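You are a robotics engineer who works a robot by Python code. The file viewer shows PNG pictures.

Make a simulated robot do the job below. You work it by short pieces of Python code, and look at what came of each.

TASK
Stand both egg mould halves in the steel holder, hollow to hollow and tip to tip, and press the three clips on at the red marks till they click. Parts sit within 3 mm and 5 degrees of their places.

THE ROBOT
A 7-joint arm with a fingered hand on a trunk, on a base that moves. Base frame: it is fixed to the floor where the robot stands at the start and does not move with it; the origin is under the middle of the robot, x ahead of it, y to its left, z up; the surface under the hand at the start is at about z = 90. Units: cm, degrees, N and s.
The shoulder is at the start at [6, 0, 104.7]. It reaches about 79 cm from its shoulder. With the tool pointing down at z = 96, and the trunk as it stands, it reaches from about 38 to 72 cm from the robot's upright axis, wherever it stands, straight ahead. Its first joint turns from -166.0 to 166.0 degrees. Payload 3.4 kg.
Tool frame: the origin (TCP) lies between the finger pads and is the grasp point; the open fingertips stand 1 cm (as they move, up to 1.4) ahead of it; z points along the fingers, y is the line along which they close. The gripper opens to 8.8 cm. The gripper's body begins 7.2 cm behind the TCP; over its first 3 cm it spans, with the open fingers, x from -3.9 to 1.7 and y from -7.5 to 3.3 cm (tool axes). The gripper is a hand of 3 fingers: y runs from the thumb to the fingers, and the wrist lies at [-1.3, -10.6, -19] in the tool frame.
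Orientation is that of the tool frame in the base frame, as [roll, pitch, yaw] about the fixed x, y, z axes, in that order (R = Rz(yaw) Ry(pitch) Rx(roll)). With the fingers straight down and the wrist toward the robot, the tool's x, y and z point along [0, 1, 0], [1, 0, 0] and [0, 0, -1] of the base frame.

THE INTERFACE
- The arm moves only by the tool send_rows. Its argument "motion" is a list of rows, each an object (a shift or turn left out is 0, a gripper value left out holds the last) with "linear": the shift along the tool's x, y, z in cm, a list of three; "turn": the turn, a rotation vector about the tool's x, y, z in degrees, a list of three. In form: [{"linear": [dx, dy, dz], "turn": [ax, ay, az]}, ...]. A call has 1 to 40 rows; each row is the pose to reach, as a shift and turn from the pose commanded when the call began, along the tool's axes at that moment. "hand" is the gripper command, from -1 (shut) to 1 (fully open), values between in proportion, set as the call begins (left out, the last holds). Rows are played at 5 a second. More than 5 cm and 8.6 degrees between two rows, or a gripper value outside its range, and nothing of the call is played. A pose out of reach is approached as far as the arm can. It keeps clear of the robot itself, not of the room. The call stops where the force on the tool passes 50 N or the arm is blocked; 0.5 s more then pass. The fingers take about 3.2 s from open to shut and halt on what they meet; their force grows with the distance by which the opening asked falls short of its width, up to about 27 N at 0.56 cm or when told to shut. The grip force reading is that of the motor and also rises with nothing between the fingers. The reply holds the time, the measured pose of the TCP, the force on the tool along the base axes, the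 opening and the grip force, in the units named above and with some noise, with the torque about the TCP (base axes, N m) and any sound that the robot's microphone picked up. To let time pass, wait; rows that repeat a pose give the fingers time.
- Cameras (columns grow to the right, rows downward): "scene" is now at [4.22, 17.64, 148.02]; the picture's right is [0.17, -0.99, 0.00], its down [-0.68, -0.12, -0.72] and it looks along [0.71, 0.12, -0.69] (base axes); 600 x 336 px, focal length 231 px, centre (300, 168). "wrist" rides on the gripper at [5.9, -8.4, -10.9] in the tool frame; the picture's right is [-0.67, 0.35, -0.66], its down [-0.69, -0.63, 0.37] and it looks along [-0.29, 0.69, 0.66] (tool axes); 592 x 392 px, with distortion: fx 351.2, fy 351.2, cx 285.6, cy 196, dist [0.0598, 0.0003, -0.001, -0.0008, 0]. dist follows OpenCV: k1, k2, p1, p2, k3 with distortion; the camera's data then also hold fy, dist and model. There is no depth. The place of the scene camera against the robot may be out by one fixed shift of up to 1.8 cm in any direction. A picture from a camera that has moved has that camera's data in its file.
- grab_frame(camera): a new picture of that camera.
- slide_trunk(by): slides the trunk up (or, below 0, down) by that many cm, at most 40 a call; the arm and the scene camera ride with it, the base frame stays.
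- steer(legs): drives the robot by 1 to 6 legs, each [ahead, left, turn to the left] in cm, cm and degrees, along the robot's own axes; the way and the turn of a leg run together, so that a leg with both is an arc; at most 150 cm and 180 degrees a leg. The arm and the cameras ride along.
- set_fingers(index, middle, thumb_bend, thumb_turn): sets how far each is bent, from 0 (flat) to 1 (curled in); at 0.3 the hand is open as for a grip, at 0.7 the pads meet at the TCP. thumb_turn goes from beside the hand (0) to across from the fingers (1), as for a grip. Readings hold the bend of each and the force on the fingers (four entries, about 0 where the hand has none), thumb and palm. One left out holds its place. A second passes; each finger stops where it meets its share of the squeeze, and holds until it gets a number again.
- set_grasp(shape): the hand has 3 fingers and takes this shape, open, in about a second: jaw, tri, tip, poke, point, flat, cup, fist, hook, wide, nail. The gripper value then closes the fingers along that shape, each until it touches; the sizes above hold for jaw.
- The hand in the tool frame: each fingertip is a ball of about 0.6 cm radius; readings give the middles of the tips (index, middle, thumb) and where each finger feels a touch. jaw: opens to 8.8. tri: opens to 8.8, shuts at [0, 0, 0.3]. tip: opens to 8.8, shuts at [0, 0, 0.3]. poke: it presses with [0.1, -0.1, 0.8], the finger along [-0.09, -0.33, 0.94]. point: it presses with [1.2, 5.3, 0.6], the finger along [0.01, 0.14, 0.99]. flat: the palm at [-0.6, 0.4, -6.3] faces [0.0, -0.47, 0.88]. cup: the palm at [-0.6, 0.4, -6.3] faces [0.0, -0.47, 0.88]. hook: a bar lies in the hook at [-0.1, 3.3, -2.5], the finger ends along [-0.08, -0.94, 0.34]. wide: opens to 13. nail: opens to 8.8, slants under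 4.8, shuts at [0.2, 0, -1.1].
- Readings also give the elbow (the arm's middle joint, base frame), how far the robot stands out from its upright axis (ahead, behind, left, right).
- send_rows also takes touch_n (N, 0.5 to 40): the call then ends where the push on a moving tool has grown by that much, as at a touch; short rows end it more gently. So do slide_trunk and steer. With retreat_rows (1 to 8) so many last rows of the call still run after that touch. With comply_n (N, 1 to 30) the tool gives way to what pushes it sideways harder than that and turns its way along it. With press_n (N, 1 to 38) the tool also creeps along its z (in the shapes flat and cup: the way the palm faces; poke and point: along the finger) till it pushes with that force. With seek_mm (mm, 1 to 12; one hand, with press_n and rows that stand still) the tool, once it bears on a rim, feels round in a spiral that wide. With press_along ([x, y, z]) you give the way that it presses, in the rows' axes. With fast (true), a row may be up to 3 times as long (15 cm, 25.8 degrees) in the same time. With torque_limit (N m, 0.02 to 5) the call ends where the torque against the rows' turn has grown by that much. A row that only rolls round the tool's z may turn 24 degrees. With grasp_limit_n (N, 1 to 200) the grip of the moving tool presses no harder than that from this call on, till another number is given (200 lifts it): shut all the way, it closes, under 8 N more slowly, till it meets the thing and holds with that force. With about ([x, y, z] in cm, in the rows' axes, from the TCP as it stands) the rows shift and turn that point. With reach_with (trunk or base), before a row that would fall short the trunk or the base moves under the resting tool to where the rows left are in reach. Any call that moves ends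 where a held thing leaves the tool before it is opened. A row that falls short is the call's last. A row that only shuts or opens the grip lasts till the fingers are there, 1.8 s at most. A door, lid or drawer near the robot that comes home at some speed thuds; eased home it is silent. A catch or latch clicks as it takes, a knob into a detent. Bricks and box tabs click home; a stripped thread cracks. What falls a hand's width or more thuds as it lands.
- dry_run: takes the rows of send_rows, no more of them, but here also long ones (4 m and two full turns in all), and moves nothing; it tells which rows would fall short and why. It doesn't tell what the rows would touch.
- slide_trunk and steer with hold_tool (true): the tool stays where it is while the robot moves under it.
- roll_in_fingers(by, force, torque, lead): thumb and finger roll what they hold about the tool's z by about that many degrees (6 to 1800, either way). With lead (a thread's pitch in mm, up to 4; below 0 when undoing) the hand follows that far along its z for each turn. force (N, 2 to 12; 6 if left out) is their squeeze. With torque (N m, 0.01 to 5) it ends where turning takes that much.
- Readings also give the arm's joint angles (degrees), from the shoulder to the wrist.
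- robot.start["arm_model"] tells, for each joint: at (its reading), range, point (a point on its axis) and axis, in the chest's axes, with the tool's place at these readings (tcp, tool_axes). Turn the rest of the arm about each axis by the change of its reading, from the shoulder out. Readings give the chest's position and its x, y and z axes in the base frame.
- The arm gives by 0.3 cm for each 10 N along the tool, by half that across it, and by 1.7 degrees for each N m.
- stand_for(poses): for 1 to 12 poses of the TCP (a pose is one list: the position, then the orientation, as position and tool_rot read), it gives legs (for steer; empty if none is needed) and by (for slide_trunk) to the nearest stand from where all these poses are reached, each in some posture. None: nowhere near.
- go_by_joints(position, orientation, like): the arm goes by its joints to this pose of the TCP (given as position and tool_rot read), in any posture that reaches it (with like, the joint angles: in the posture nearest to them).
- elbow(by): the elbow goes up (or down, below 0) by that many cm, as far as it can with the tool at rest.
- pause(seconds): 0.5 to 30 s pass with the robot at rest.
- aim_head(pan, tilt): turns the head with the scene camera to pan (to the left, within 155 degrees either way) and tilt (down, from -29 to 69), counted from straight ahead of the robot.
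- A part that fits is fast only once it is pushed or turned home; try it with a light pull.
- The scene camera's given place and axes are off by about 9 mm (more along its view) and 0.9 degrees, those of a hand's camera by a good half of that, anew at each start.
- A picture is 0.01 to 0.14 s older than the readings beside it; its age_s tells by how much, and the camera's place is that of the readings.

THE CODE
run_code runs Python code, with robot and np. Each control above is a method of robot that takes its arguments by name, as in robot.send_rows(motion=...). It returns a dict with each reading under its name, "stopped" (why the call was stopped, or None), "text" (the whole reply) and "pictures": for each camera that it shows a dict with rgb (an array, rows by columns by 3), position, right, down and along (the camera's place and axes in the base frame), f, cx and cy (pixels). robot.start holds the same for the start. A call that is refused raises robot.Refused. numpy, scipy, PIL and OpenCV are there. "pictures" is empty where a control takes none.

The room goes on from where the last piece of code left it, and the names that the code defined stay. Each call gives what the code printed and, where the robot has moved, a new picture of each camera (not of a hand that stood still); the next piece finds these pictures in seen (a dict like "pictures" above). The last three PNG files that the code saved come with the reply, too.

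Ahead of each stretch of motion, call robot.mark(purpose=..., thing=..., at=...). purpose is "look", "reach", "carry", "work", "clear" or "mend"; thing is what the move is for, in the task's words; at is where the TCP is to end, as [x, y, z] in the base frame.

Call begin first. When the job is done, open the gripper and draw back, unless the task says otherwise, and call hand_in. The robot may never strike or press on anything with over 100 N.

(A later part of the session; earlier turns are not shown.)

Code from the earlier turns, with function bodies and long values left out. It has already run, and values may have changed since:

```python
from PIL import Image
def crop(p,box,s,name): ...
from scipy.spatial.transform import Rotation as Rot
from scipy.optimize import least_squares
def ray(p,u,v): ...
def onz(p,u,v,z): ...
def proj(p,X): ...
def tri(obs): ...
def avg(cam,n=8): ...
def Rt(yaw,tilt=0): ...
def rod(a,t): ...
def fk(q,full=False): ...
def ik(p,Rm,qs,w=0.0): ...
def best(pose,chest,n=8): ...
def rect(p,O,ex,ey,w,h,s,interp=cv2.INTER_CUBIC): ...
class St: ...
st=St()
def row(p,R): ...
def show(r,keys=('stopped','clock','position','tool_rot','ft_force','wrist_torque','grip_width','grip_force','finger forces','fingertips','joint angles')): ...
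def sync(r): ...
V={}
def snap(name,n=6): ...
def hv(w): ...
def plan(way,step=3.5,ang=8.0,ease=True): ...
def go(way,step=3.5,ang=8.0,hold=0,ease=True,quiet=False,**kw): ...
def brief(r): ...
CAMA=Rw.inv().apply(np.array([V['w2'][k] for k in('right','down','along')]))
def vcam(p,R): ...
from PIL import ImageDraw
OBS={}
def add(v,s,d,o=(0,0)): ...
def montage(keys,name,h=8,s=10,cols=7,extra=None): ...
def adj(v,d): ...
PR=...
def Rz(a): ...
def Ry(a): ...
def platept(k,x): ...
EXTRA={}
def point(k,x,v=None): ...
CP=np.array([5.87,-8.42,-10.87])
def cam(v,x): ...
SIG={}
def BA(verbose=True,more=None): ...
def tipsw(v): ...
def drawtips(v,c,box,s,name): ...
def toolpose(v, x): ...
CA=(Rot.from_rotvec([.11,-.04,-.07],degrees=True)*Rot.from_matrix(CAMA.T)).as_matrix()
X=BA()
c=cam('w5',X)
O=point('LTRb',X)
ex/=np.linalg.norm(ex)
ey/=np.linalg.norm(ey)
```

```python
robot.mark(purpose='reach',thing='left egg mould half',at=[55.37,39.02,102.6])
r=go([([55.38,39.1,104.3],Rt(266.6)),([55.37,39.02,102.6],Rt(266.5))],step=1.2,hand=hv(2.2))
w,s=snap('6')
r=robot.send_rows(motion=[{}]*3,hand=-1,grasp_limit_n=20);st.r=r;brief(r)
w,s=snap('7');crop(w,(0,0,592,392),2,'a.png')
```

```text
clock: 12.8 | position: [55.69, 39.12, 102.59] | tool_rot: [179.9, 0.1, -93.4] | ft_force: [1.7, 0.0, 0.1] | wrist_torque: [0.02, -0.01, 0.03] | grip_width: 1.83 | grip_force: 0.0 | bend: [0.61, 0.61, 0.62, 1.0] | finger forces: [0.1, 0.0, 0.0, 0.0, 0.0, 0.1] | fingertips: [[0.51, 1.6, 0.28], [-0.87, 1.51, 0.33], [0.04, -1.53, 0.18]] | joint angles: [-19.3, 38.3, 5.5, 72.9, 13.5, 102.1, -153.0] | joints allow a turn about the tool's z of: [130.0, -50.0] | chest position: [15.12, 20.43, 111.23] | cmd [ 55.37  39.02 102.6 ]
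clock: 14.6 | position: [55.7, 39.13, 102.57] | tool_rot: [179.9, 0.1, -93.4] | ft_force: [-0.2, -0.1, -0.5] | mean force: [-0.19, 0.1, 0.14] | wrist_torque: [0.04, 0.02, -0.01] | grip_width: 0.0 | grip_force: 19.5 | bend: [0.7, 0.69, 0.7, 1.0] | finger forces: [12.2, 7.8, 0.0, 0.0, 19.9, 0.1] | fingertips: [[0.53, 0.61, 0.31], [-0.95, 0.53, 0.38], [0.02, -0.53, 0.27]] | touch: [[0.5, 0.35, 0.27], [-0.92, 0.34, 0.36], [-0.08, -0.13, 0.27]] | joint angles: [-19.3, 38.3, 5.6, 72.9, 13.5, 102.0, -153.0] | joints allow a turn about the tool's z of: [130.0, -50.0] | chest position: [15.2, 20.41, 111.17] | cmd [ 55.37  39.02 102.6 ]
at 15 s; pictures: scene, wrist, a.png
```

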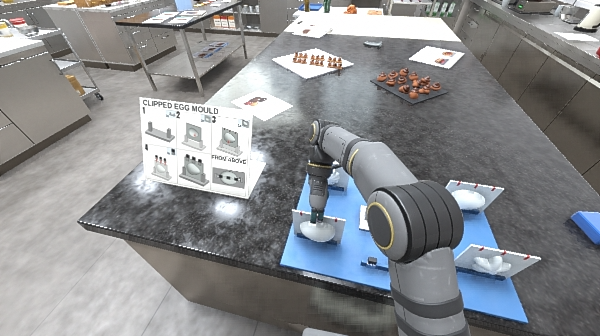

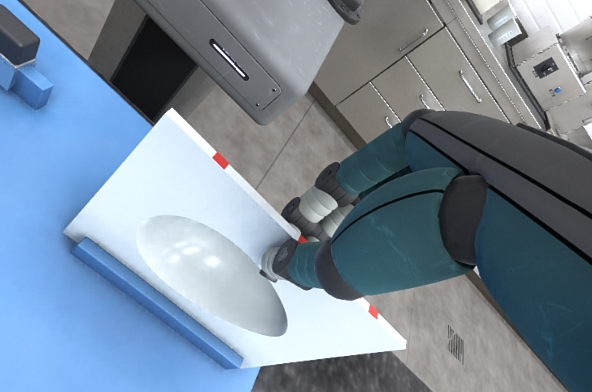

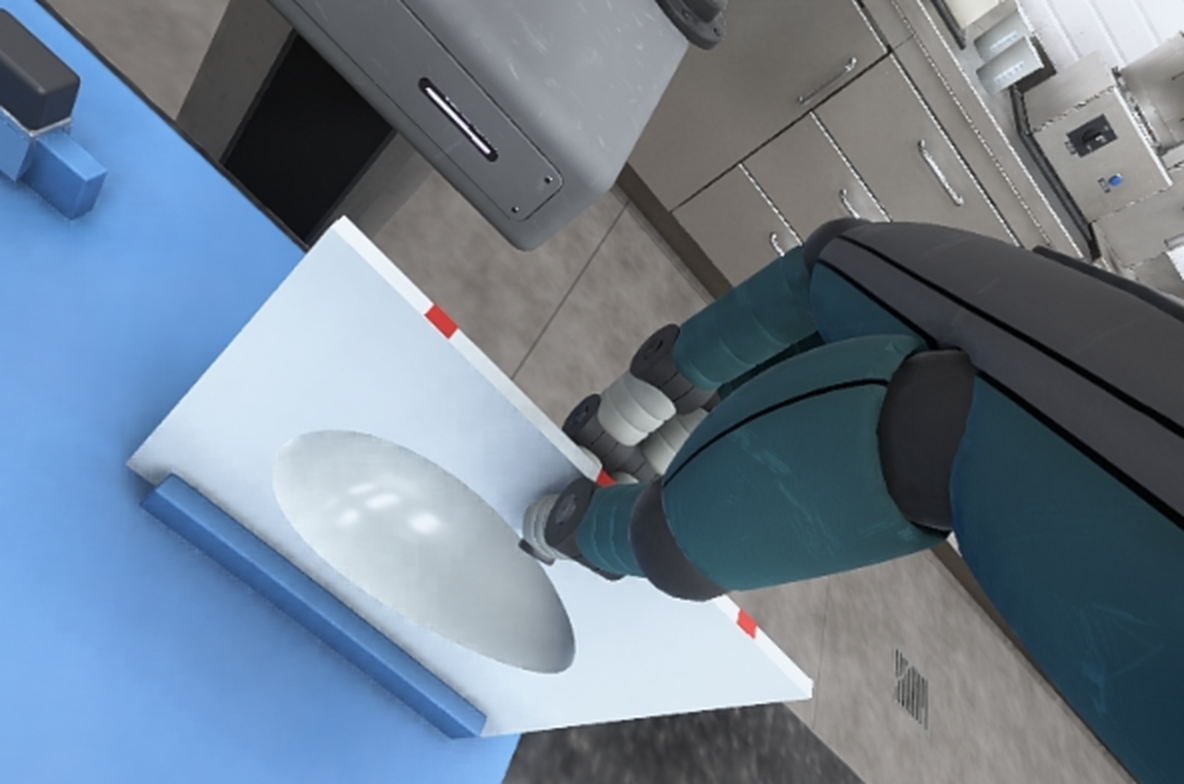

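```python
robot.mark(purpose='carry',thing='left egg mould half',at=[64.8,16.8,103.9])
r=go([([55.37,39.02,106.2],Rt(266.5))],step=1.3)
if not r['stopped'] and r['finger forces'][4]>10:
    r=go([([55.5,37.5,111],Rt(228)),([60,26,112.5],Rt(150)),([64.7,16.8,111.3],Rt(86.5))],ang=8.2,hold=3)
w,s=snap('8');crop(w,(0,0,592,392),2,'a.png')
```

```text
clock: 15.9 | position: [55.54, 39.09, 106.12] | tool_rot: [-180.0, 0.1, -93.4] | ft_force: [0.7, -0.1, -1.0] | wrist_torque: [-0.05, 0.01, 0.01] | grip_width: 0.0 | grip_force: 20.3 | bend: [0.7, 0.69, 0.7, 1.0] | finger forces: [12.3, 7.6, 0.0, 0.0, 19.8, 0.0] | fingertips: [[0.53, 0.61, 0.31], [-0.95, 0.53, 0.38], [0.02, -0.53, 0.27]] | touch: [[0.5, 0.25, 0.27], [-0.89, 0.33, 0.43], [0.01, -0.1, 0.32]] | joint angles: [-19.0, 36.2, 6.2, 69.6, 13.8, 107.2, -151.3] | joints allow a turn about the tool's z of: [140.0, -40.0] | chest position: [15.2, 20.41, 111.17] | cmd [ 55.37  39.02 106.2 ]
clock: 21.2 | position: [64.8, 16.78, 111.37] | tool_rot: [180.0, -0.2, 86.5] | ft_force: [-0.3, 1.0, -1.6] | mean force: [0.28, -0.31, -0.93] | wrist_torque: [-0.01, 0.03, 0.0] | grip_width: 0.0 | grip_force: 20.3 | bend: [0.7, 0.7, 0.7, 1.0] | finger forces: [12.5, 7.3, 0.1, 0.0, 19.8, 0.1] | fingertips: [[0.53, 0.61, 0.31], [-1.01, 0.52, 0.31], [0.11, -0.48, 0.25]] | touch: [[0.55, 0.3, 0.28], [-0.87, 0.24, 0.33], [0.03, -0.12, 0.33]] | joint angles: [0.2, -1.3, -7.6, 110.4, 4.6, 34.0, -7.2] | joints allow a turn about the tool's z of: [130.0, -120.0] | chest position: [15.16, 20.36, 111.17] | cmd [ 64.7  16.8 111.3]
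at 21 s; pictures: scene, wrist, a.png
```

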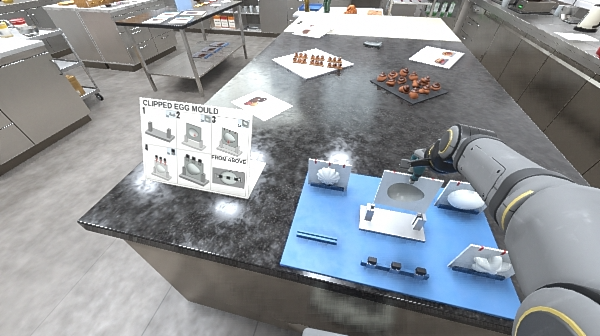

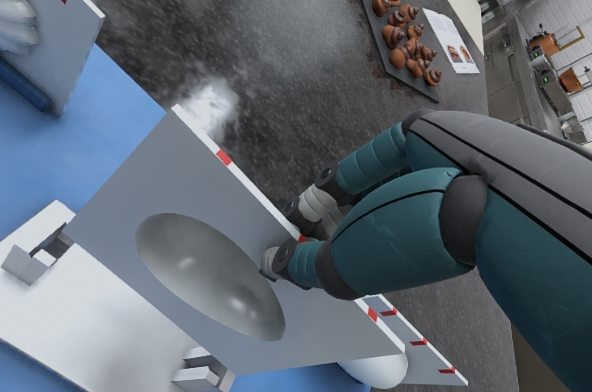

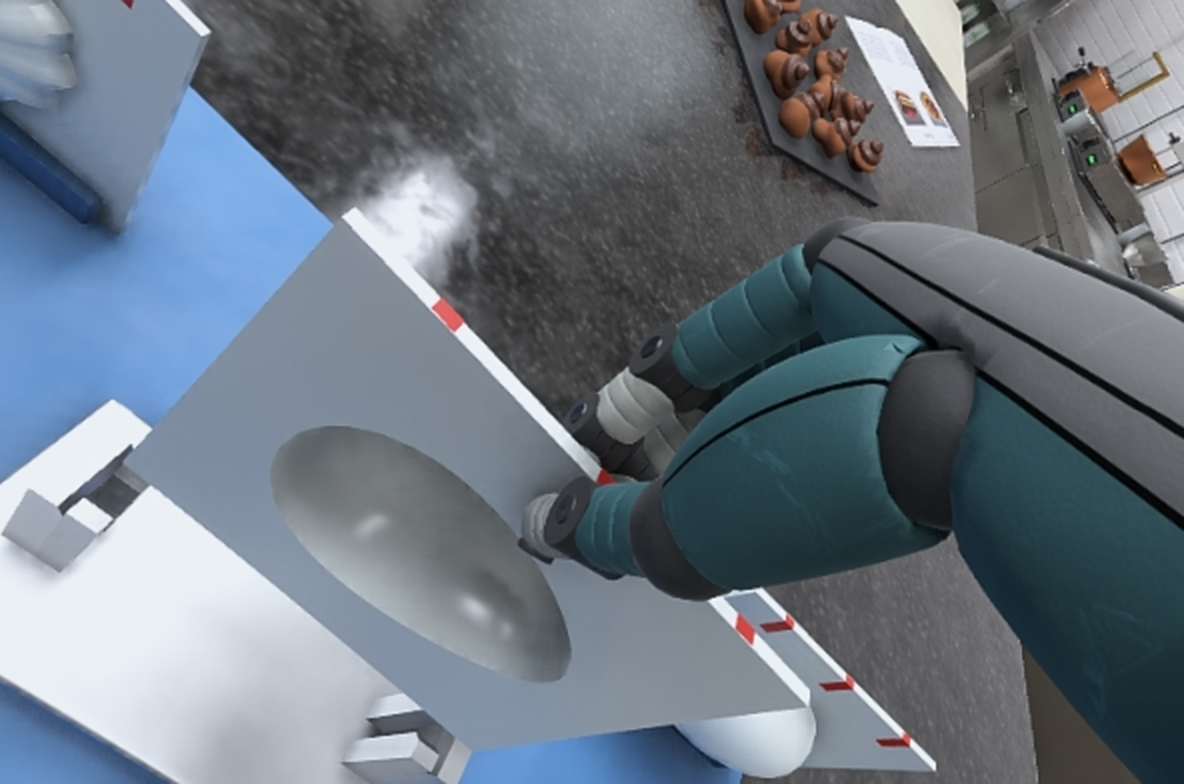

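```python
crop(V['w8'],(0,195,95,290),11,'a.png')
crop(V['w8'],(165,335,255,392),12,'b.png')
# held plate: names as seen from the thumb side (f = face toward the thumb)
add('w8',2,{'ATLf':(342,216),'ATLb':(355,208),'ATRf':(809,706),'Am1':(447,315),'Am3':(745,629),'ABLf':(122,464),'ABRf':(472,751),'sTRf':(205,38),'RTRf':(933,770),'Rm1':(789,622),'Rm2':(849,683),'Rm3':(906,740),'hBL':(113,400)})
add('w7',2,{'BTLf':(331,225),'BTLb':(343,215),'BTRf':(812,697),'Bm1':(441,321),'Bm3':(747,622),'BBLf':(127,464),'BBRf':(480,737)})
montage([k for k in OBS if k[0] in('w7','w8')],'c.png')
```

```text
at 21 s; pictures: a.png, b.png, c.png
```

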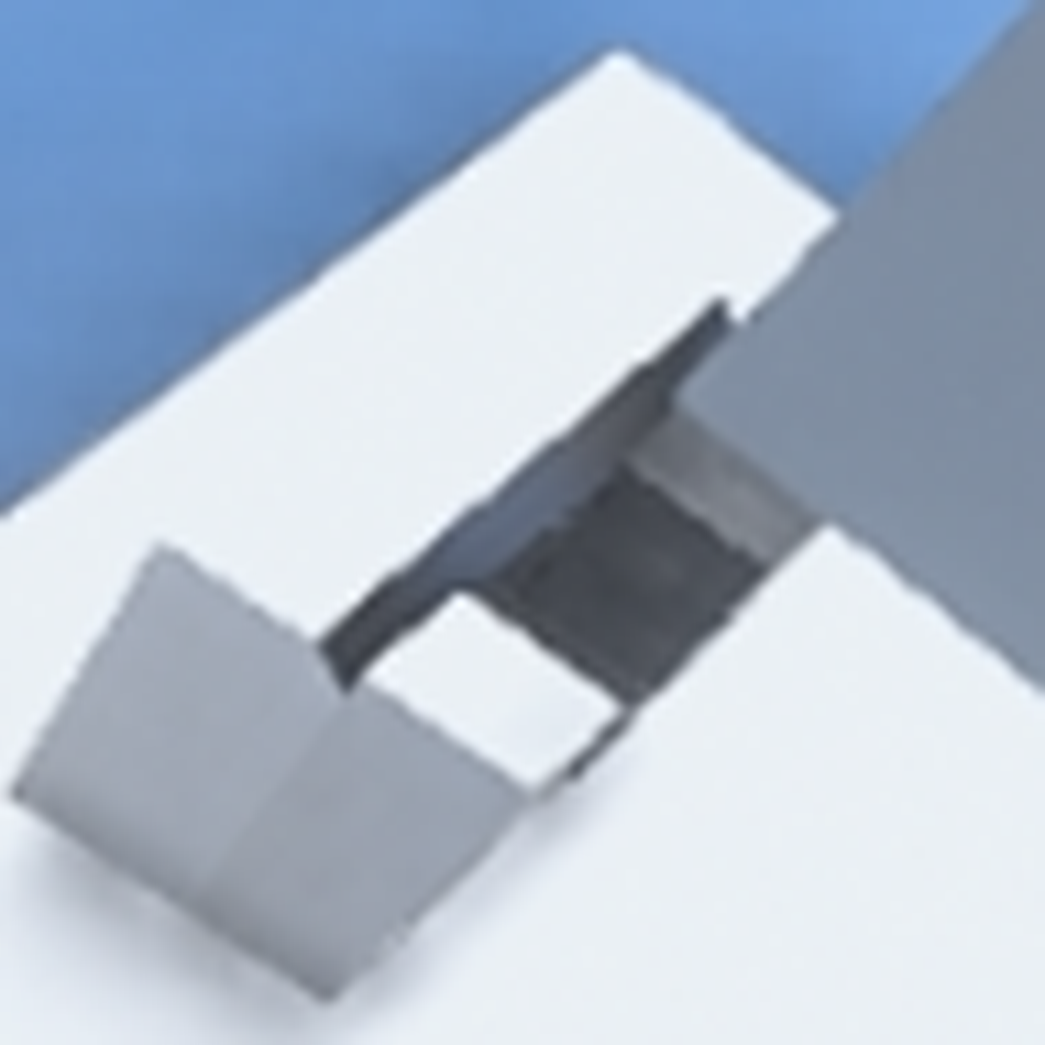

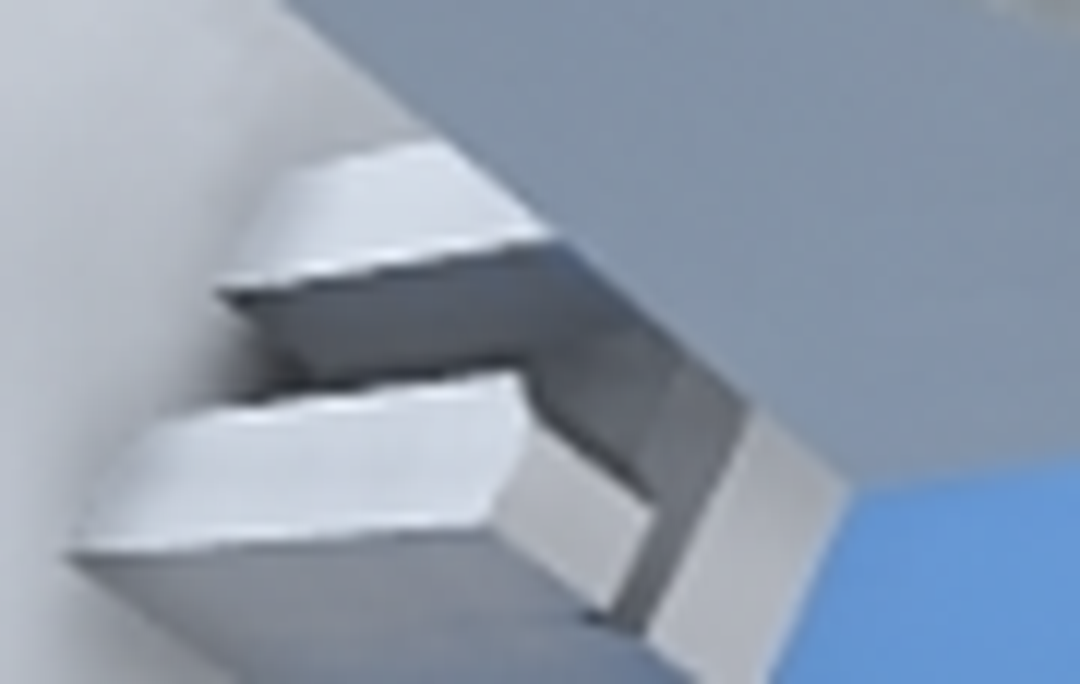

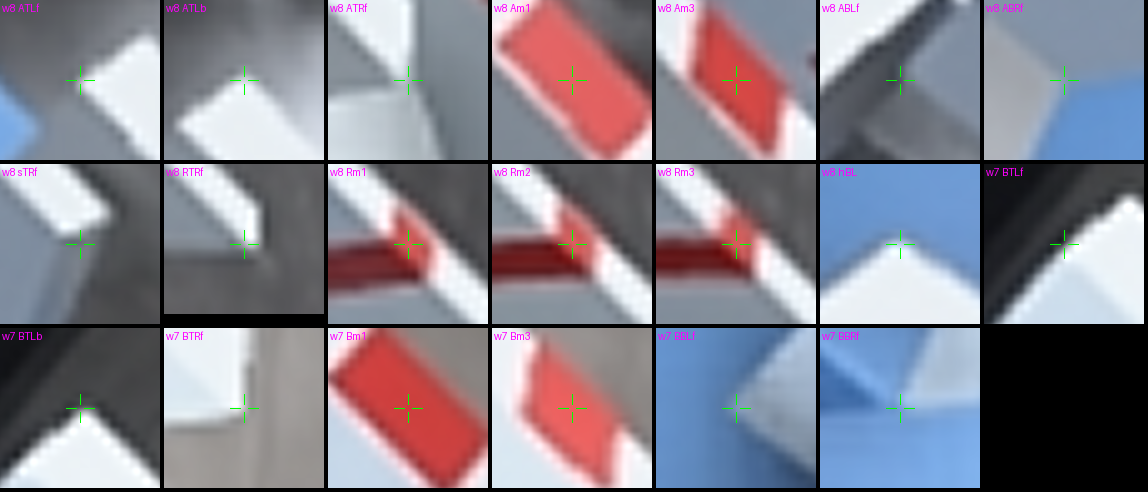

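```python
adj('w8',dict(ATLf=(-.2,0),ATLb=(.1,-.6),ATRf=(0,.2),ABLf=(0,-.6),ABRf=(0,.3),sTRf=(-1.5,-.6),RTRf=(1,1),Rm1=(.5,0),Rm2=(.6,-.5),Rm3=(0,-.7),hBL=(0,-.9)))
adj('w7',dict(BTLf=(0,.5),BTRf=(0,.8),BBLf=(-.6,0)))
add('w8',12,{'qRb0':(215,293),'qRf1':(522,372),'qRf2':(535,422),'qRf3':(490,527),'pRfi':(645,640),'pRfib':(63,555)},(165,335))
add('w8',11,{'qLb0':(575,785),'qLf2':(628,712),'qLf3':(535,797),'pLfi':(317,647),'pLbi':(723,297),'pLfo':(160,540),'pLfob':(10,795),'pLfib':(330,1005),'qLb1':(768,570),'qLf4':(345,697),'qLb5':(622,462)},(0,195))
add('w2',13,{'qRb0':(272,430),'qRf1':(463,455),'qRf2':(463,485),'qRf3':(412,557),'qRb2':(592,308)},(128,305))
add('w2',13,{'qLb0':(577,722),'qLf2':(628,643),'qLf3':(535,710),'qLb1':(750,535),'qLb2':(810,488),'qLf4':(398,617)},(10,205))
PR.update(sw=(.5,.3),sc=(.8,.3),cz=(97,1),se=(7.1,.5))
def qpt(k):
    def f(x,v):
        sy={'L':1,'R':-1}[k[1]];sx={'f':-1,'b':1}[k[2]]
        a,b,c={'0':('sw','pii','hz'),'1':('sw','pii','cz'),'2':('sc','pii','pz'),'3':('pw','pii','pz'),'4':('pw','se','cz'),'5':('sw','se','cz')}[k[3]]
        return np.array([x['Hx'],x['Hy'],0])+Rz(x['Ha'])@np.array([sx*x[a],sy*x[b],x[c]])
    return f
for a in'LR':
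    for b in'fb':
        for c in'012345': EXTRA['q'+a+b+c]=qpt('q'+a+b+c)
M0=np.array([[0,1,0],[1,0,0],[0,0,-1.]]) # plate axes in the tool frame
def heldpose(n,x): return np.array([x[n+'p%d'%i] for i in range(3)]),Rot.from_rotvec([x[n+'q%d'%i] for i in range(3)],degrees=True).as_matrix()@M0
def held(n):
    for i in range(3): PR[n+'p%d'%i]=((0,0,-.8)[i],1);PR[n+'q%d'%i]=(0,8)
    def mk(k):
        def f(x,v):
            p,R=toolpose('w'+v[1:],x);a,B=heldpose(n,x);return p+R@(a+B@(platept(k,x)-[0,0,x['H']]))
        return f
    for k in['m1','m2','m3']+[a+b+c for a in'TB' for b in'LR' for c in'fb']: EXTRA[n+k]=mk(k)
held('A');held('B')
X=BA()
def inH(P,x=None):
    x=x or X;return Rz(x['Ha']).T@(P-np.array([x['Hx'],x['Hy'],0]))
for k in('ATLf','ATRf','ABLf','ABRf','ABLb','ABRb'): print(k,inH(point(k,X,'w8')))
print(toolpose('w8',X))
```

```text
zm=90.86±0.16, W=14.03±0.07, H=12.67±0.08, T=0.40±0.02, ms=4.60±0.02, Lx=55.33±0.06, Ly=39.00±0.07, La=-3.43±0.25, Ll=-1.86±0.16, Rx=73.77±0.16, Ry=-5.39±0.13, Ra=-3.54±0.35, Rl=-2.50±0.60, Hx=64.63±0.08, Hy=16.78±0.06, Ha=-3.41±0.23, ha=9.45±0.05, hb=4.41±0.03, hz=92.17±0.16, po=8.24±0.04, pw=1.31±0.01, pz=97.60±0.14, pi=7.40±0.04, pii=6.14±0.03, sx=75.74±0.10, sy=30.68±0.09, mx=46.48±0.13, my=47.95±0.14, wt0=-0.20±0.06, wr0=-0.20±0.17, st0=0.53±0.67, sr0=0.13±0.48, wt1=0.22±0.06, wr1=-0.24±0.12, st1=-0.10±0.62, sr1=-0.00±0.49, wt2=0.06±0.08, wr2=0.13±0.15, st2=1.16±0.41, sr2=0.18±0.27, sw=0.43±0.01, sc=0.73±0.02, cz=97.15±0.15, se=7.13±0.04, Ap0=0.06±0.05, Aq0=3.12±0.17, Ap1=0.24±0.06, Aq1=0.42±0.13, Ap2=-1.06±0.09, Aq2=2.24±0.25, Bp0=0.06±0.05, Bq0=1.60±0.17, Bp1=0.20±0.06, Bq1=0.08±0.13, Bp2=-1.06±0.09, Bq2=0.22±0.25
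s0 [ 0.01 -0.01 -0.01  0.01 -0.01 -0.01]; w0 [ 0.03 -0.09  0.02 -0.08 -0.12 -0.11]; w2 [ 0.01  0.03  0.01 -0.02 -0.02  0.1 ]; w3 [-0.    0.03  0.06  0.04 -0.07  0.  ]; w4 [-0.   -0.02  0.02 -0.08  0.   -0.06]; w5 [ 0.01 -0.01 -0.05 -0.02  0.01  0.07]; w7 [-0.  0.  0. -0.  0. -0.]; w8 [-0.02 -0.01 -0.08  0.04  0.08 -0.08]; rms 0.5506610690826802 [(('w3', 'LTRb'), [-2.1, -0.4]), (('w7', 'Bm3'), [-0.4, 2.2])]
ATLf [  0.53   6.89 112.53]
ATRf [ -0.04  -7.13 112.41]
ABLf [-0.16  7.02 99.88]
ABRf [-0.73 -6.99 99.76]
ABLb [ 0.23  7.01 99.86]
ABRb [-0.34 -7.01 99.74]
(array([ 64.81,  16.59, 111.39]), array([[ 0.06,  1.  , -0.  ],
       [ 1.  , -0.06,  0.  ],
       [ 0.  , -0.  , -1.  ]]))
at 21 s; pictures: none, as the robot has not moved
```

```python
def target(n,v,bx,by,bz,lean=0,x=None):
    # commanded pose that puts the held plate's bottom middle at (bx,by,bz) in the holder's frame
    x=x or X;p,R=toolpose(v,x);a,B=heldpose(n,x)
    Rp=Rz(x['Ha'])@Ry(lean);top=np.array([x['Hx'],x['Hy'],0])+Rz(x['Ha'])@np.array([bx,by,bz])+Rp@[0,0,x['H']]
    Rn=Rp@B.T;pn=top-Rn@a
    cp,cR=CMD[v]
    return cp+(pn-p),Rot.from_matrix(Rn@R.T)*cR
CMD={'w8':(st.p.copy(),st.R)}
def snap(name,n=6):
    w=avg('wrist',n);s=avg('scene',n);w['r']=st.r;s['r']=st.r;V['w'+name]=w;V['s'+name]=s;CMD['w'+name]=(st.p.copy(),st.R);return w,s
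t=target('A','w8',0.1,0,98.1);print(t[0],t[1].as_euler('xyz',degrees=True))
r=go([t],step=0.8,ang=2,hold=3)
w,s=snap('9');crop(w,(0,0,592,392),2,'a.png')
def overlay(v,keys,box,s,name,x=None):
    x=x or X;c=cam(v,x);im=Image.fromarray(V[v]['rgb']).crop(box);im=im.resize((im.width*s,im.height*s),Image.BICUBIC);d=ImageDraw.Draw(im)
    for k in keys:
        u=(proj(c,point(k,x,v))[0]-box[:2])*s;d.ellipse([u[0]-3,u[1]-3,u[0]+3,u[1]+3],fill='red');d.text((u[0]+5,u[1]),k,fill='magenta')
    im.save(name)
ks=[k[1] for k in OBS if k[0]=='w8']
overlay('w9',ks,(0,185,105,290),10,'b.png');overlay('w9',ks,(165,325,265,392),11,'c.png')
```

```text
[ 64.43  16.93 109.6 ] [176.86   0.6   88.8 ]
clock: 22.7 | position: [64.51, 16.86, 109.75] | tool_rot: [176.9, 0.6, 88.7] | ft_force: [0.7, -0.4, -2.0] | mean force: [0.35, -0.03, -0.94] | wrist_torque: [-0.03, 0.0, -0.01] | grip_width: 0.0 | grip_force: 19.6 | bend: [0.7, 0.7, 0.7, 1.0] | finger forces: [12.6, 7.1, 0.0, 0.1, 19.9, 0.1] | fingertips: [[0.53, 0.61, 0.31], [-1.01, 0.52, 0.31], [0.11, -0.48, 0.25]] | touch: [[0.49, 0.3, 0.36], [-0.95, 0.14, 0.35], [0.01, -0.09, 0.29]] | joint angles: [0.0, -2.6, -7.9, 116.1, 7.8, 26.8, -12.7] | joints allow a turn about the tool's z of: [0.0, 0.0] | chest position: [15.16, 20.36, 111.17] | cmd [ 64.43  16.93 109.6 ]
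at 23 s; pictures: scene, wrist, a.png, b.png, c.png
```

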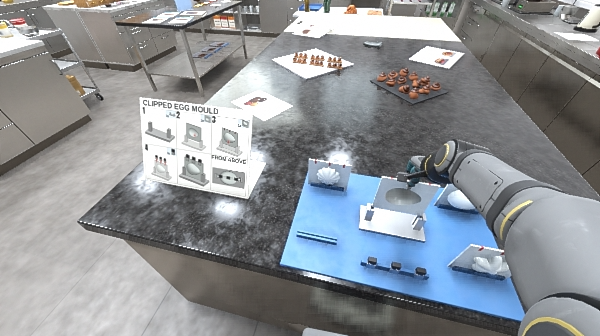

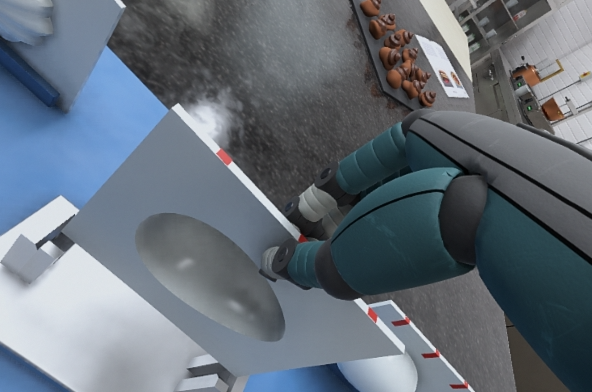

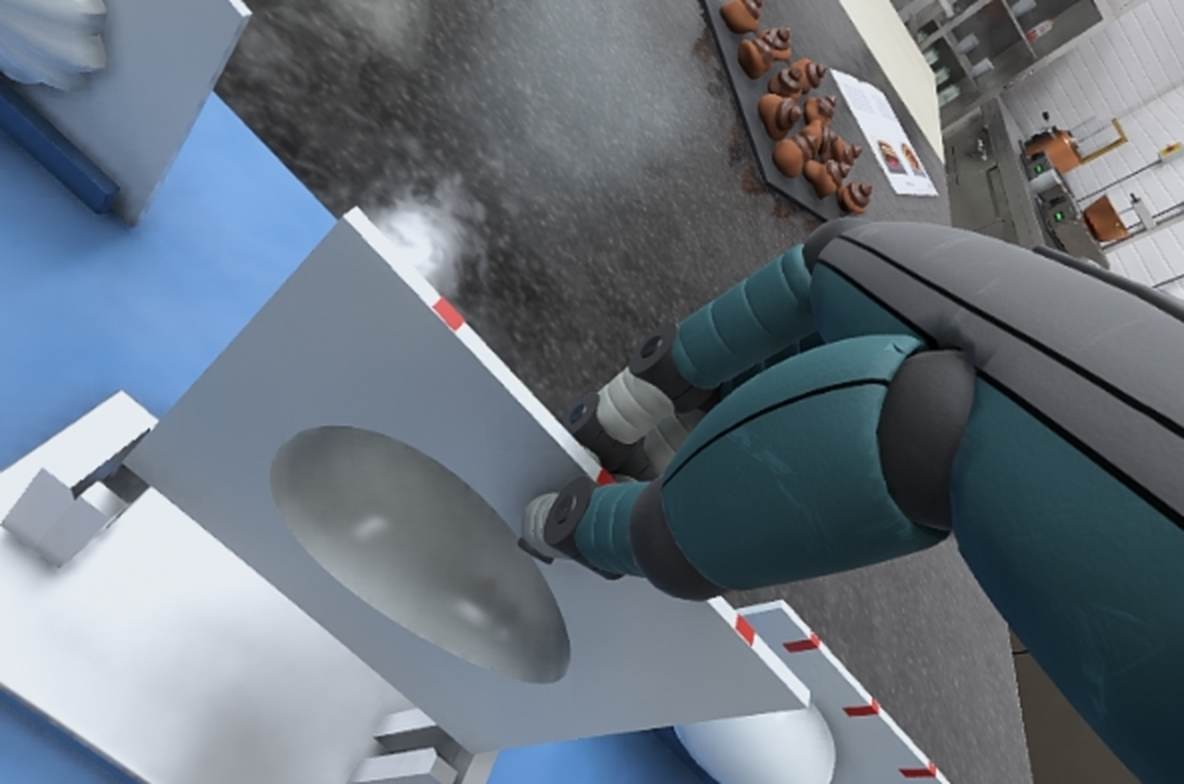

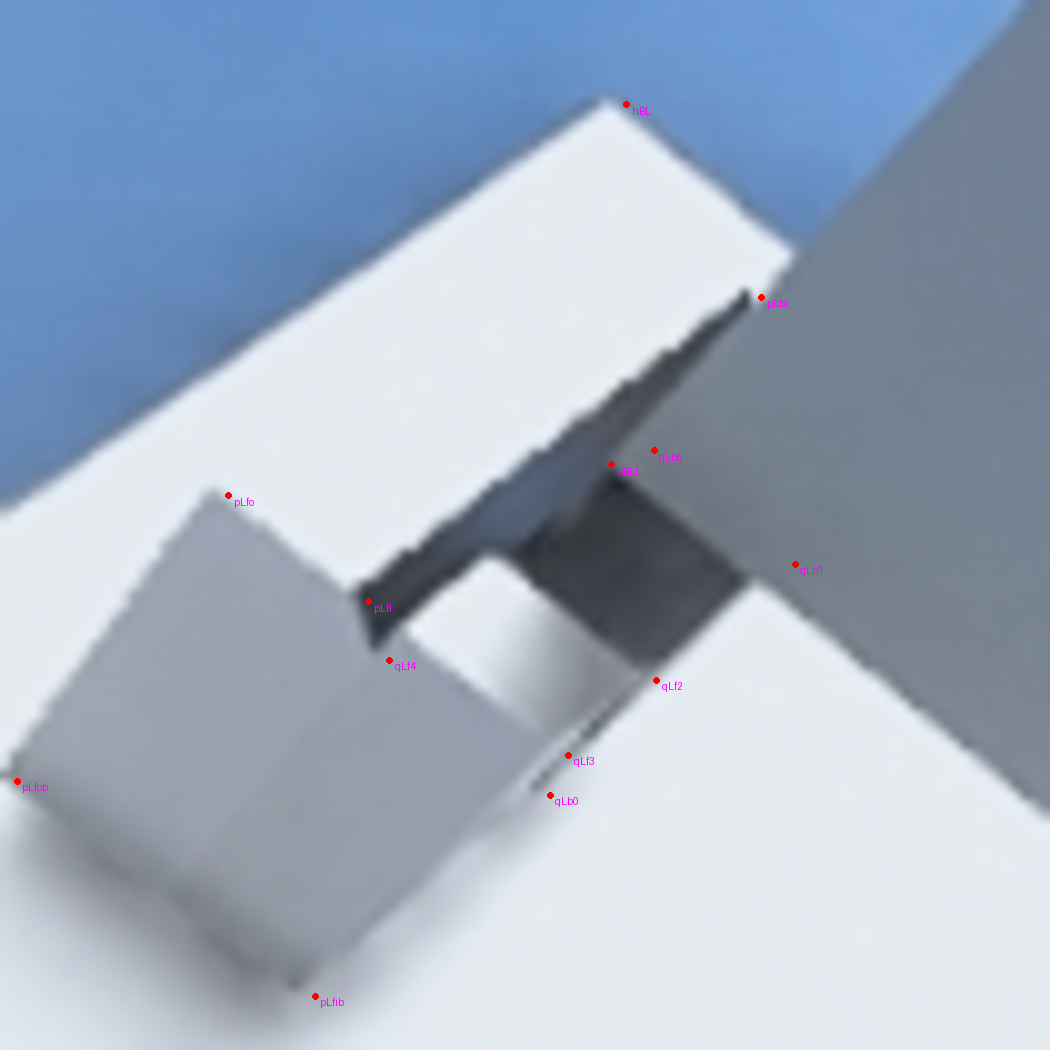

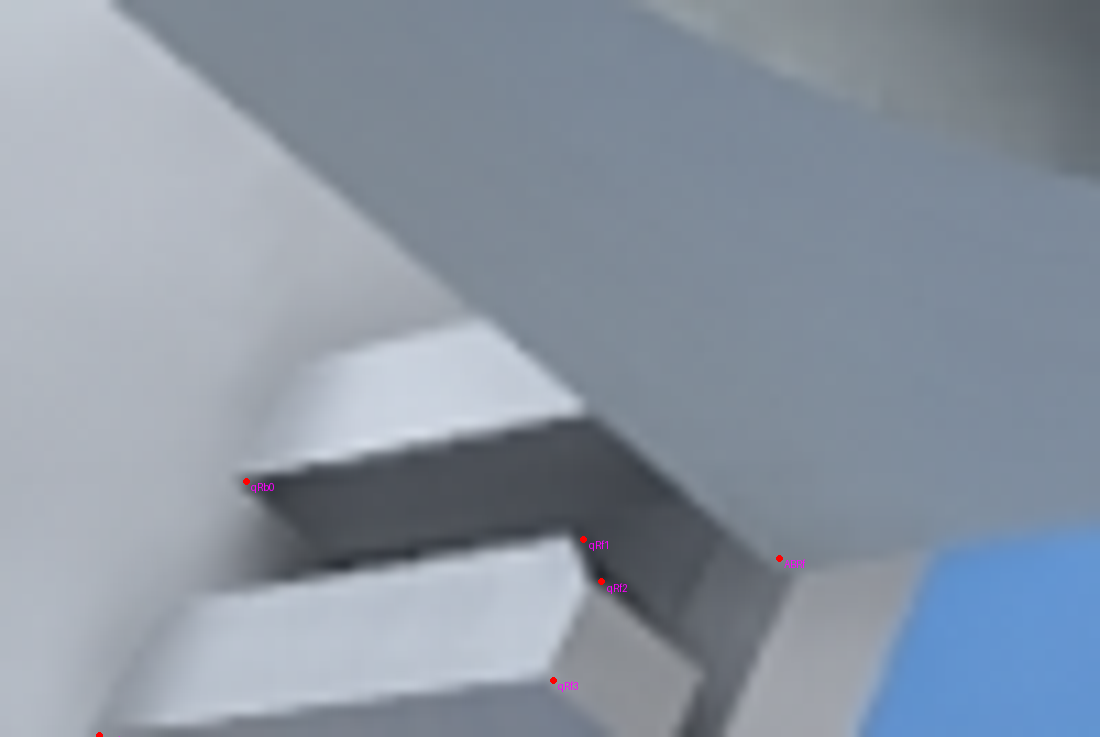

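```python
add('w9',10,{'hBL':(608,98),'pLbi':(748,289),'pLfo':(213,487),'pLfi':(355,594),'qLf4':(374,652),'pLfob':(4,773),'pLfib':(297,990),'qLb0':(533,790),'qLf2':(643,673),'ABLf':(606,464)},(0,185))
add('w9',11,{'qRb0':(236,475),'qRf1':(572,535),'qRf2':(592,578),'qRf3':(546,677),'pRfib':(92,730),'ABRf':(778,571)},(165,325))
add('w9',2,{'RTLf':(779,608),'Rm1':(815,641),'Rm2':(875,706),'Rm3':(933,769)})
OBS[('w8','ABRf')]=OBS[('w9','ABRf')].copy()
for k in('ATLf','ATLb','ATRf','Am1','Am3'): OBS[('w9',k)]=OBS[('w8',k)].copy()
X=BA()
for k in('ATLf','ATRf','ABLf','ABRf','ABLb','ABRb'): print(k,inH(point(k,X,'w9')))
t1=target('A','w9',0.15,0,96.5);t2=target('A','w9',0.25,0,91.8)
print(t1[0],t2[0],t2[1].as_euler('xyz',degrees=True))
print(robot.dry_run(motion=[row(*t1),row(*t2)])['text'])
montage([k for k in OBS if k[0]=='w9'],'c.png')
```

```text
zm=90.86±0.15, W=14.05±0.07, H=12.66±0.07, T=0.40±0.01, ms=4.61±0.02, Lx=55.32±0.06, Ly=39.03±0.07, La=-3.39±0.25, Ll=-1.87±0.16, Rx=73.77±0.15, Ry=-5.35±0.12, Ra=-3.39±0.30, Rl=-2.61±0.59, Hx=64.62±0.07, Hy=16.81±0.05, Ha=-3.37±0.22, ha=9.45±0.04, hb=4.40±0.03, hz=92.17±0.15, po=8.24±0.04, pw=1.30±0.01, pz=97.61±0.13, pi=7.39±0.03, pii=6.14±0.03, sx=75.74±0.09, sy=30.71±0.09, mx=46.46±0.13, my=47.95±0.14, wt0=-0.20±0.06, wr0=-0.16±0.16, st0=0.54±0.67, sr0=0.12±0.48, wt1=0.24±0.06, wr1=-0.26±0.12, st1=-0.11±0.62, sr1=-0.02±0.49, wt2=0.07±0.08, wr2=0.12±0.14, st2=1.17±0.40, sr2=0.17±0.27, sw=0.43±0.01, sc=0.73±0.01, cz=97.15±0.14, se=7.13±0.03, Ap0=0.04±0.05, Aq0=3.33±0.14, Ap1=0.27±0.05, Aq1=0.39±0.10, Ap2=-1.03±0.09, Aq2=2.31±0.23, Bp0=0.04±0.05, Bq0=1.63±0.17, Bp1=0.22±0.06, Bq1=0.11±0.12, Bp2=-1.04±0.09, Bq2=0.16±0.24
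s0 [ 0.01 -0.01 -0.01  0.01 -0.01 -0.01]; w0 [ 0.05 -0.08  0.   -0.07 -0.11 -0.11]; w2 [ 0.    0.05  0.02 -0.01 -0.01  0.1 ]; w3 [-0.01  0.04  0.06  0.05 -0.06  0.01]; w4 [-0.01 -0.02  0.03 -0.08 -0.   -0.05]; w5 [ 0.01 -0.   -0.04 -0.01  0.02  0.06]; w7 [ 0. -0.  0. -0.  0. -0.]; w8 [-0.03  0.01 -0.08  0.05  0.1  -0.08]; w9 [ 0.01 -0.05 -0.02 -0.02 -0.   -0.  ]; rms 0.5528072171540674 [(('w3', 'LTRb'), [-2.1, -0.3]), (('w0', 'hFR'), [2.1, -0.4]), (('w7', 'Bm3'), [-0.4, 2.1]), (('w9', 'RTLf'), [2.2, 0.2])]
ATLf [ -0.09   7.09 110.71]
ATRf [ -0.12  -6.96 110.75]
ABLf [-0.18  7.06 98.06]
ABRf [-0.21 -6.99 98.09]
ABLb [ 0.22  7.06 98.06]
ABRb [ 0.19 -6.99 98.09]
[ 64.48  16.86 108.02] [ 64.58  16.85 103.32] [176.44   0.47  88.91]
every row is in reach
fingertips at the last pose, as now bent (base frame): [[65.4, 17.3, 103.1], [65.3, 15.8, 103.1], [64.3, 16.9, 103.0]]
at 23 s; pictures: scene, wrist, c.png
```

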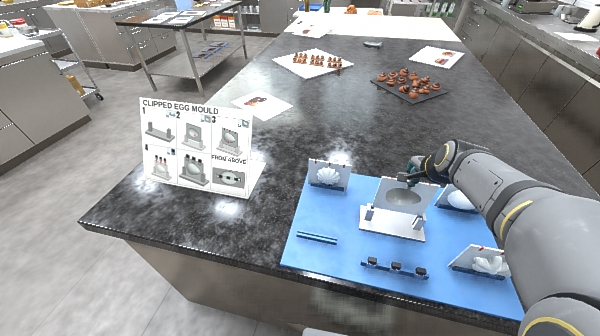

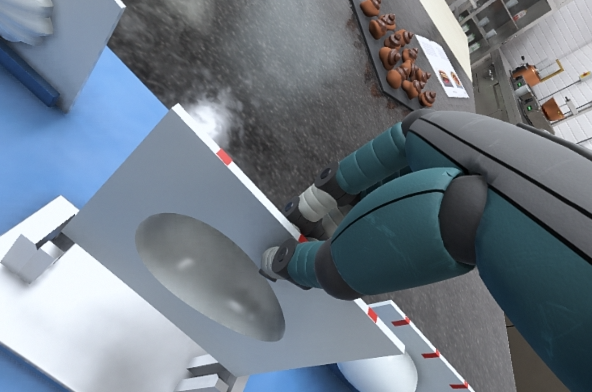

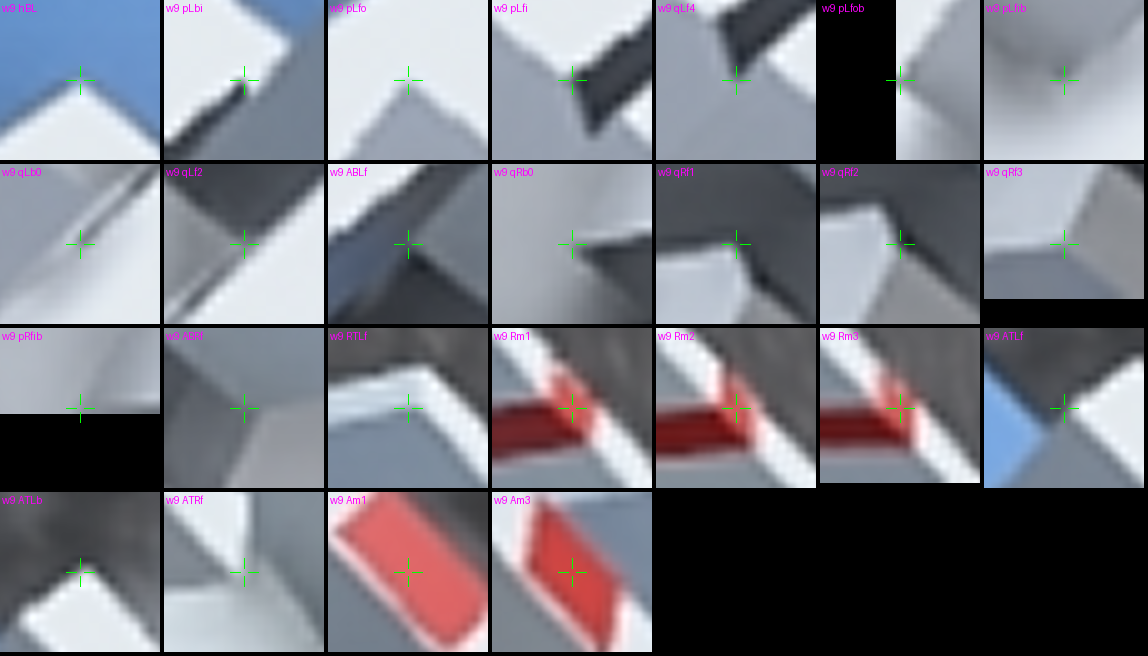

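```python
adj('w9',dict(RTLf=(.7,-.8)))
r=go([t1,t2],step=0.45,ang=2,touch_n=4)
w,s=snap('10');crop(w,(0,0,592,392),2,'a.png')
for k in('ATLf','ATRf','ABLf','ABRf','ABLb','ABRb'): print(k,inH(point(k,X,'w10')))
```

```text
clock: 26.5 | position: [64.85, 16.69, 103.89] | tool_rot: [176.4, 0.6, 88.8] | ft_force: [1.2, 1.6, 1.4] | wrist_torque: [0.04, -0.01, 0.01] | grip_width: 0.0 | grip_force: 20.6 | bend: [0.7, 0.7, 0.7, 1.0] | finger forces: [12.6, 7.1, 0.0, 0.1, 19.7, 0.0] | fingertips: [[0.53, 0.61, 0.31], [-0.94, 0.61, 0.44], [0.11, -0.48, 0.25]] | touch: [[0.43, 0.25, 0.34], [-0.9, 0.25, 0.36], [-0.01, -0.04, 0.24]] | joint angles: [0.6, 3.0, -7.9, 121.9, 17.6, 15.4, -22.6] | joints allow a turn about the tool's z of: [0.0, 0.0] | chest position: [15.15, 20.38, 111.17] | stopped in row 15: the force on the tool changed by as much as was asked; the commanded pose now lies on the row's line, as far along as the tool got | cmd [ 64.85  16.69 103.89]
ATLf [  0.15   7.1  104.76]
ATRf [  0.12  -6.95 104.79]
ABLf [ 0.19  7.08 92.1 ]
ABRf [ 0.16 -6.97 92.13]
ABLb [ 0.59  7.08 92.1 ]
ABRb [ 0.55 -6.98 92.13]
at 26 s; pictures: scene, wrist, a.png
```

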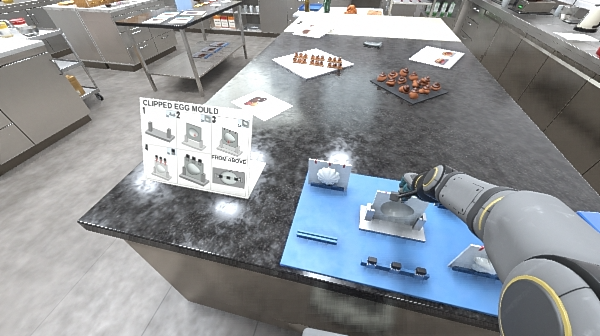

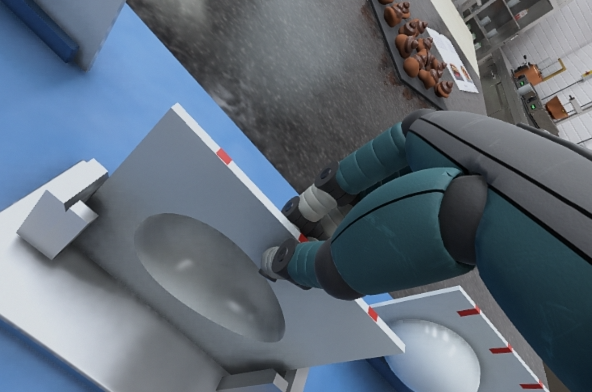

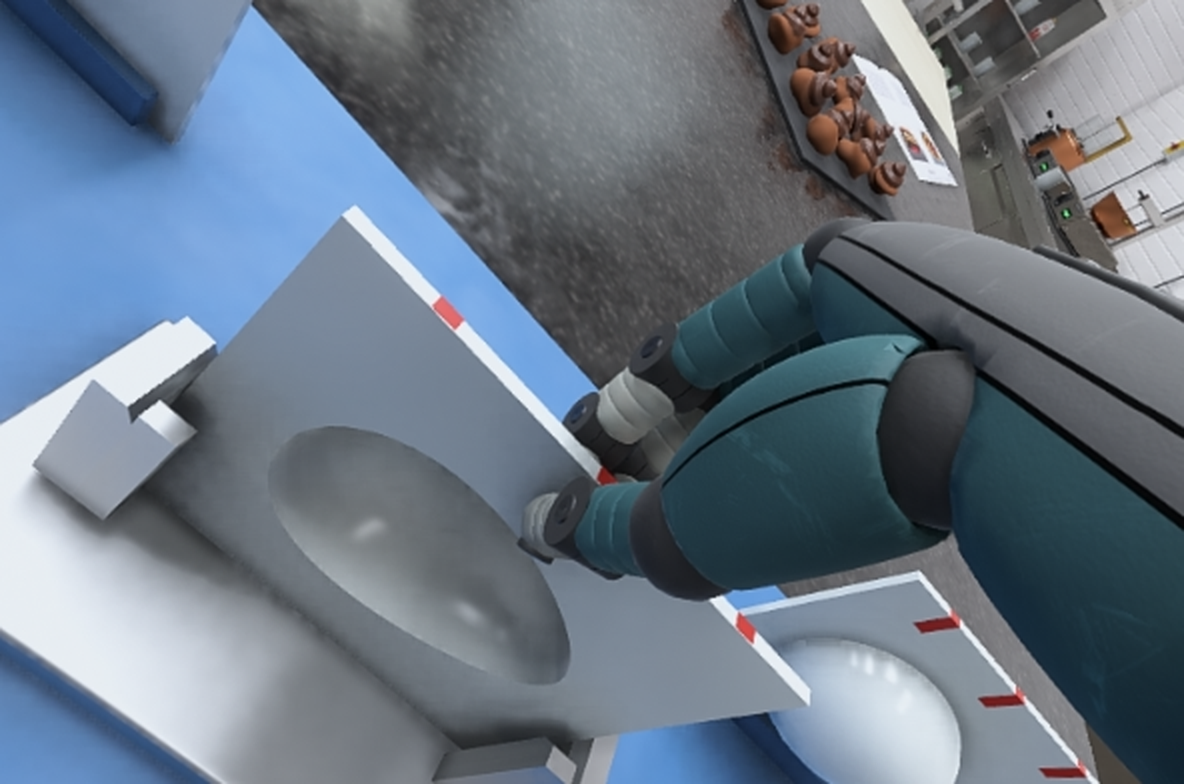

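```python
robot.mark(purpose='clear',thing='left egg mould half',at=[64.9,16.7,107.5])
r=robot.send_rows(motion=[{}],hand=hv(3.0));st.r=r;brief(r)
r=go([([64.9,16.6,107.6],st.R)],step=1.6)
w,s=snap('11');crop(w,(0,0,592,392),2,'a.png')
robot.mark(purpose='reach',thing='right egg mould half',at=[73.7,-5.35,103.0])
r=go([([68,7,109],Rt(87)),([73.2,-4,107.5],Rt(86.6)),([73.7,-5.35,105.5],Rt(86.6))],step=3)
w,s=snap('12');crop(w,(0,0,592,392),2,'b.png')
overlay('w12',['RTLf','RTLb','RTRf','Rm1','Rm2','Rm3','RBLf','RBRf'],(0,100,400,392),3,'b.png')
```

```text
clock: 28.0 | position: [64.86, 16.64, 103.86] | tool_rot: [176.4, 0.6, 88.7] | ft_force: [0.9, 0.3, 0.4] | mean force: [0.11, 0.96, 0.31] | wrist_torque: [0.01, 0.02, 0.03] | grip_width: 2.75 | grip_force: 0.1 | bend: [0.57, 0.56, 0.58, 1.0] | finger forces: [0.1, 0.0, 0.0, 0.0, 0.1, 0.1] | fingertips: [[0.54, 2.02, 0.33], [-0.89, 2.13, 0.39], [-0.03, -2.22, 0.24]] | joint angles: [0.6, 3.1, -7.9, 122.0, 17.8, 15.3, -22.8] | joints allow a turn about the tool's z of: [0.0, 0.0] | chest position: [15.16, 20.36, 111.17] | cmd [ 64.85  16.69 103.89]
clock: 29.3 | position: [64.76, 16.67, 107.49] | tool_rot: [176.4, 0.6, 88.7] | ft_force: [0.2, -0.4, 0.3] | wrist_torque: [0.07, -0.04, -0.01] | grip_width: 2.75 | grip_force: 0.0 | bend: [0.57, 0.56, 0.58, 1.0] | finger forces: [0.1, 0.0, 0.0, 0.0, 0.0, 0.0] | fingertips: [[0.54, 2.02, 0.33], [-0.89, 2.13, 0.39], [-0.03, -2.22, 0.24]] | joint angles: [0.2, -0.7, -8.4, 118.7, 11.5, 22.0, -16.6] | joints allow a turn about the tool's z of: [0.0, 0.0] | chest position: [15.15, 20.36, 111.17] | cmd [ 64.9  16.6 107.6]
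clock: 32.5 | position: [73.65, -4.94, 105.11] | tool_rot: [-179.9, -0.1, 86.6] | ft_force: [-1.4, -0.3, -0.1] | wrist_torque: [0.02, 0.0, 0.0] | grip_width: 2.75 | grip_force: 0.0 | bend: [0.57, 0.56, 0.58, 1.0] | finger forces: [0.0, 0.0, 0.0, 0.0, 0.0, 0.0] | fingertips: [[0.54, 2.02, 0.33], [-0.89, 2.13, 0.39], [-0.03, -2.22, 0.24]] | joint angles: [24.7, 38.4, -11.9, 68.5, 35.1, 45.0, -47.3] | joints allow a turn about the tool's z of: [100.0, -40.0] | chest position: [15.09, 20.42, 111.19] | cmd [ 73.7   -5.35 105.5 ]
at 33 s; pictures: scene, wrist, a.png, b.png
```

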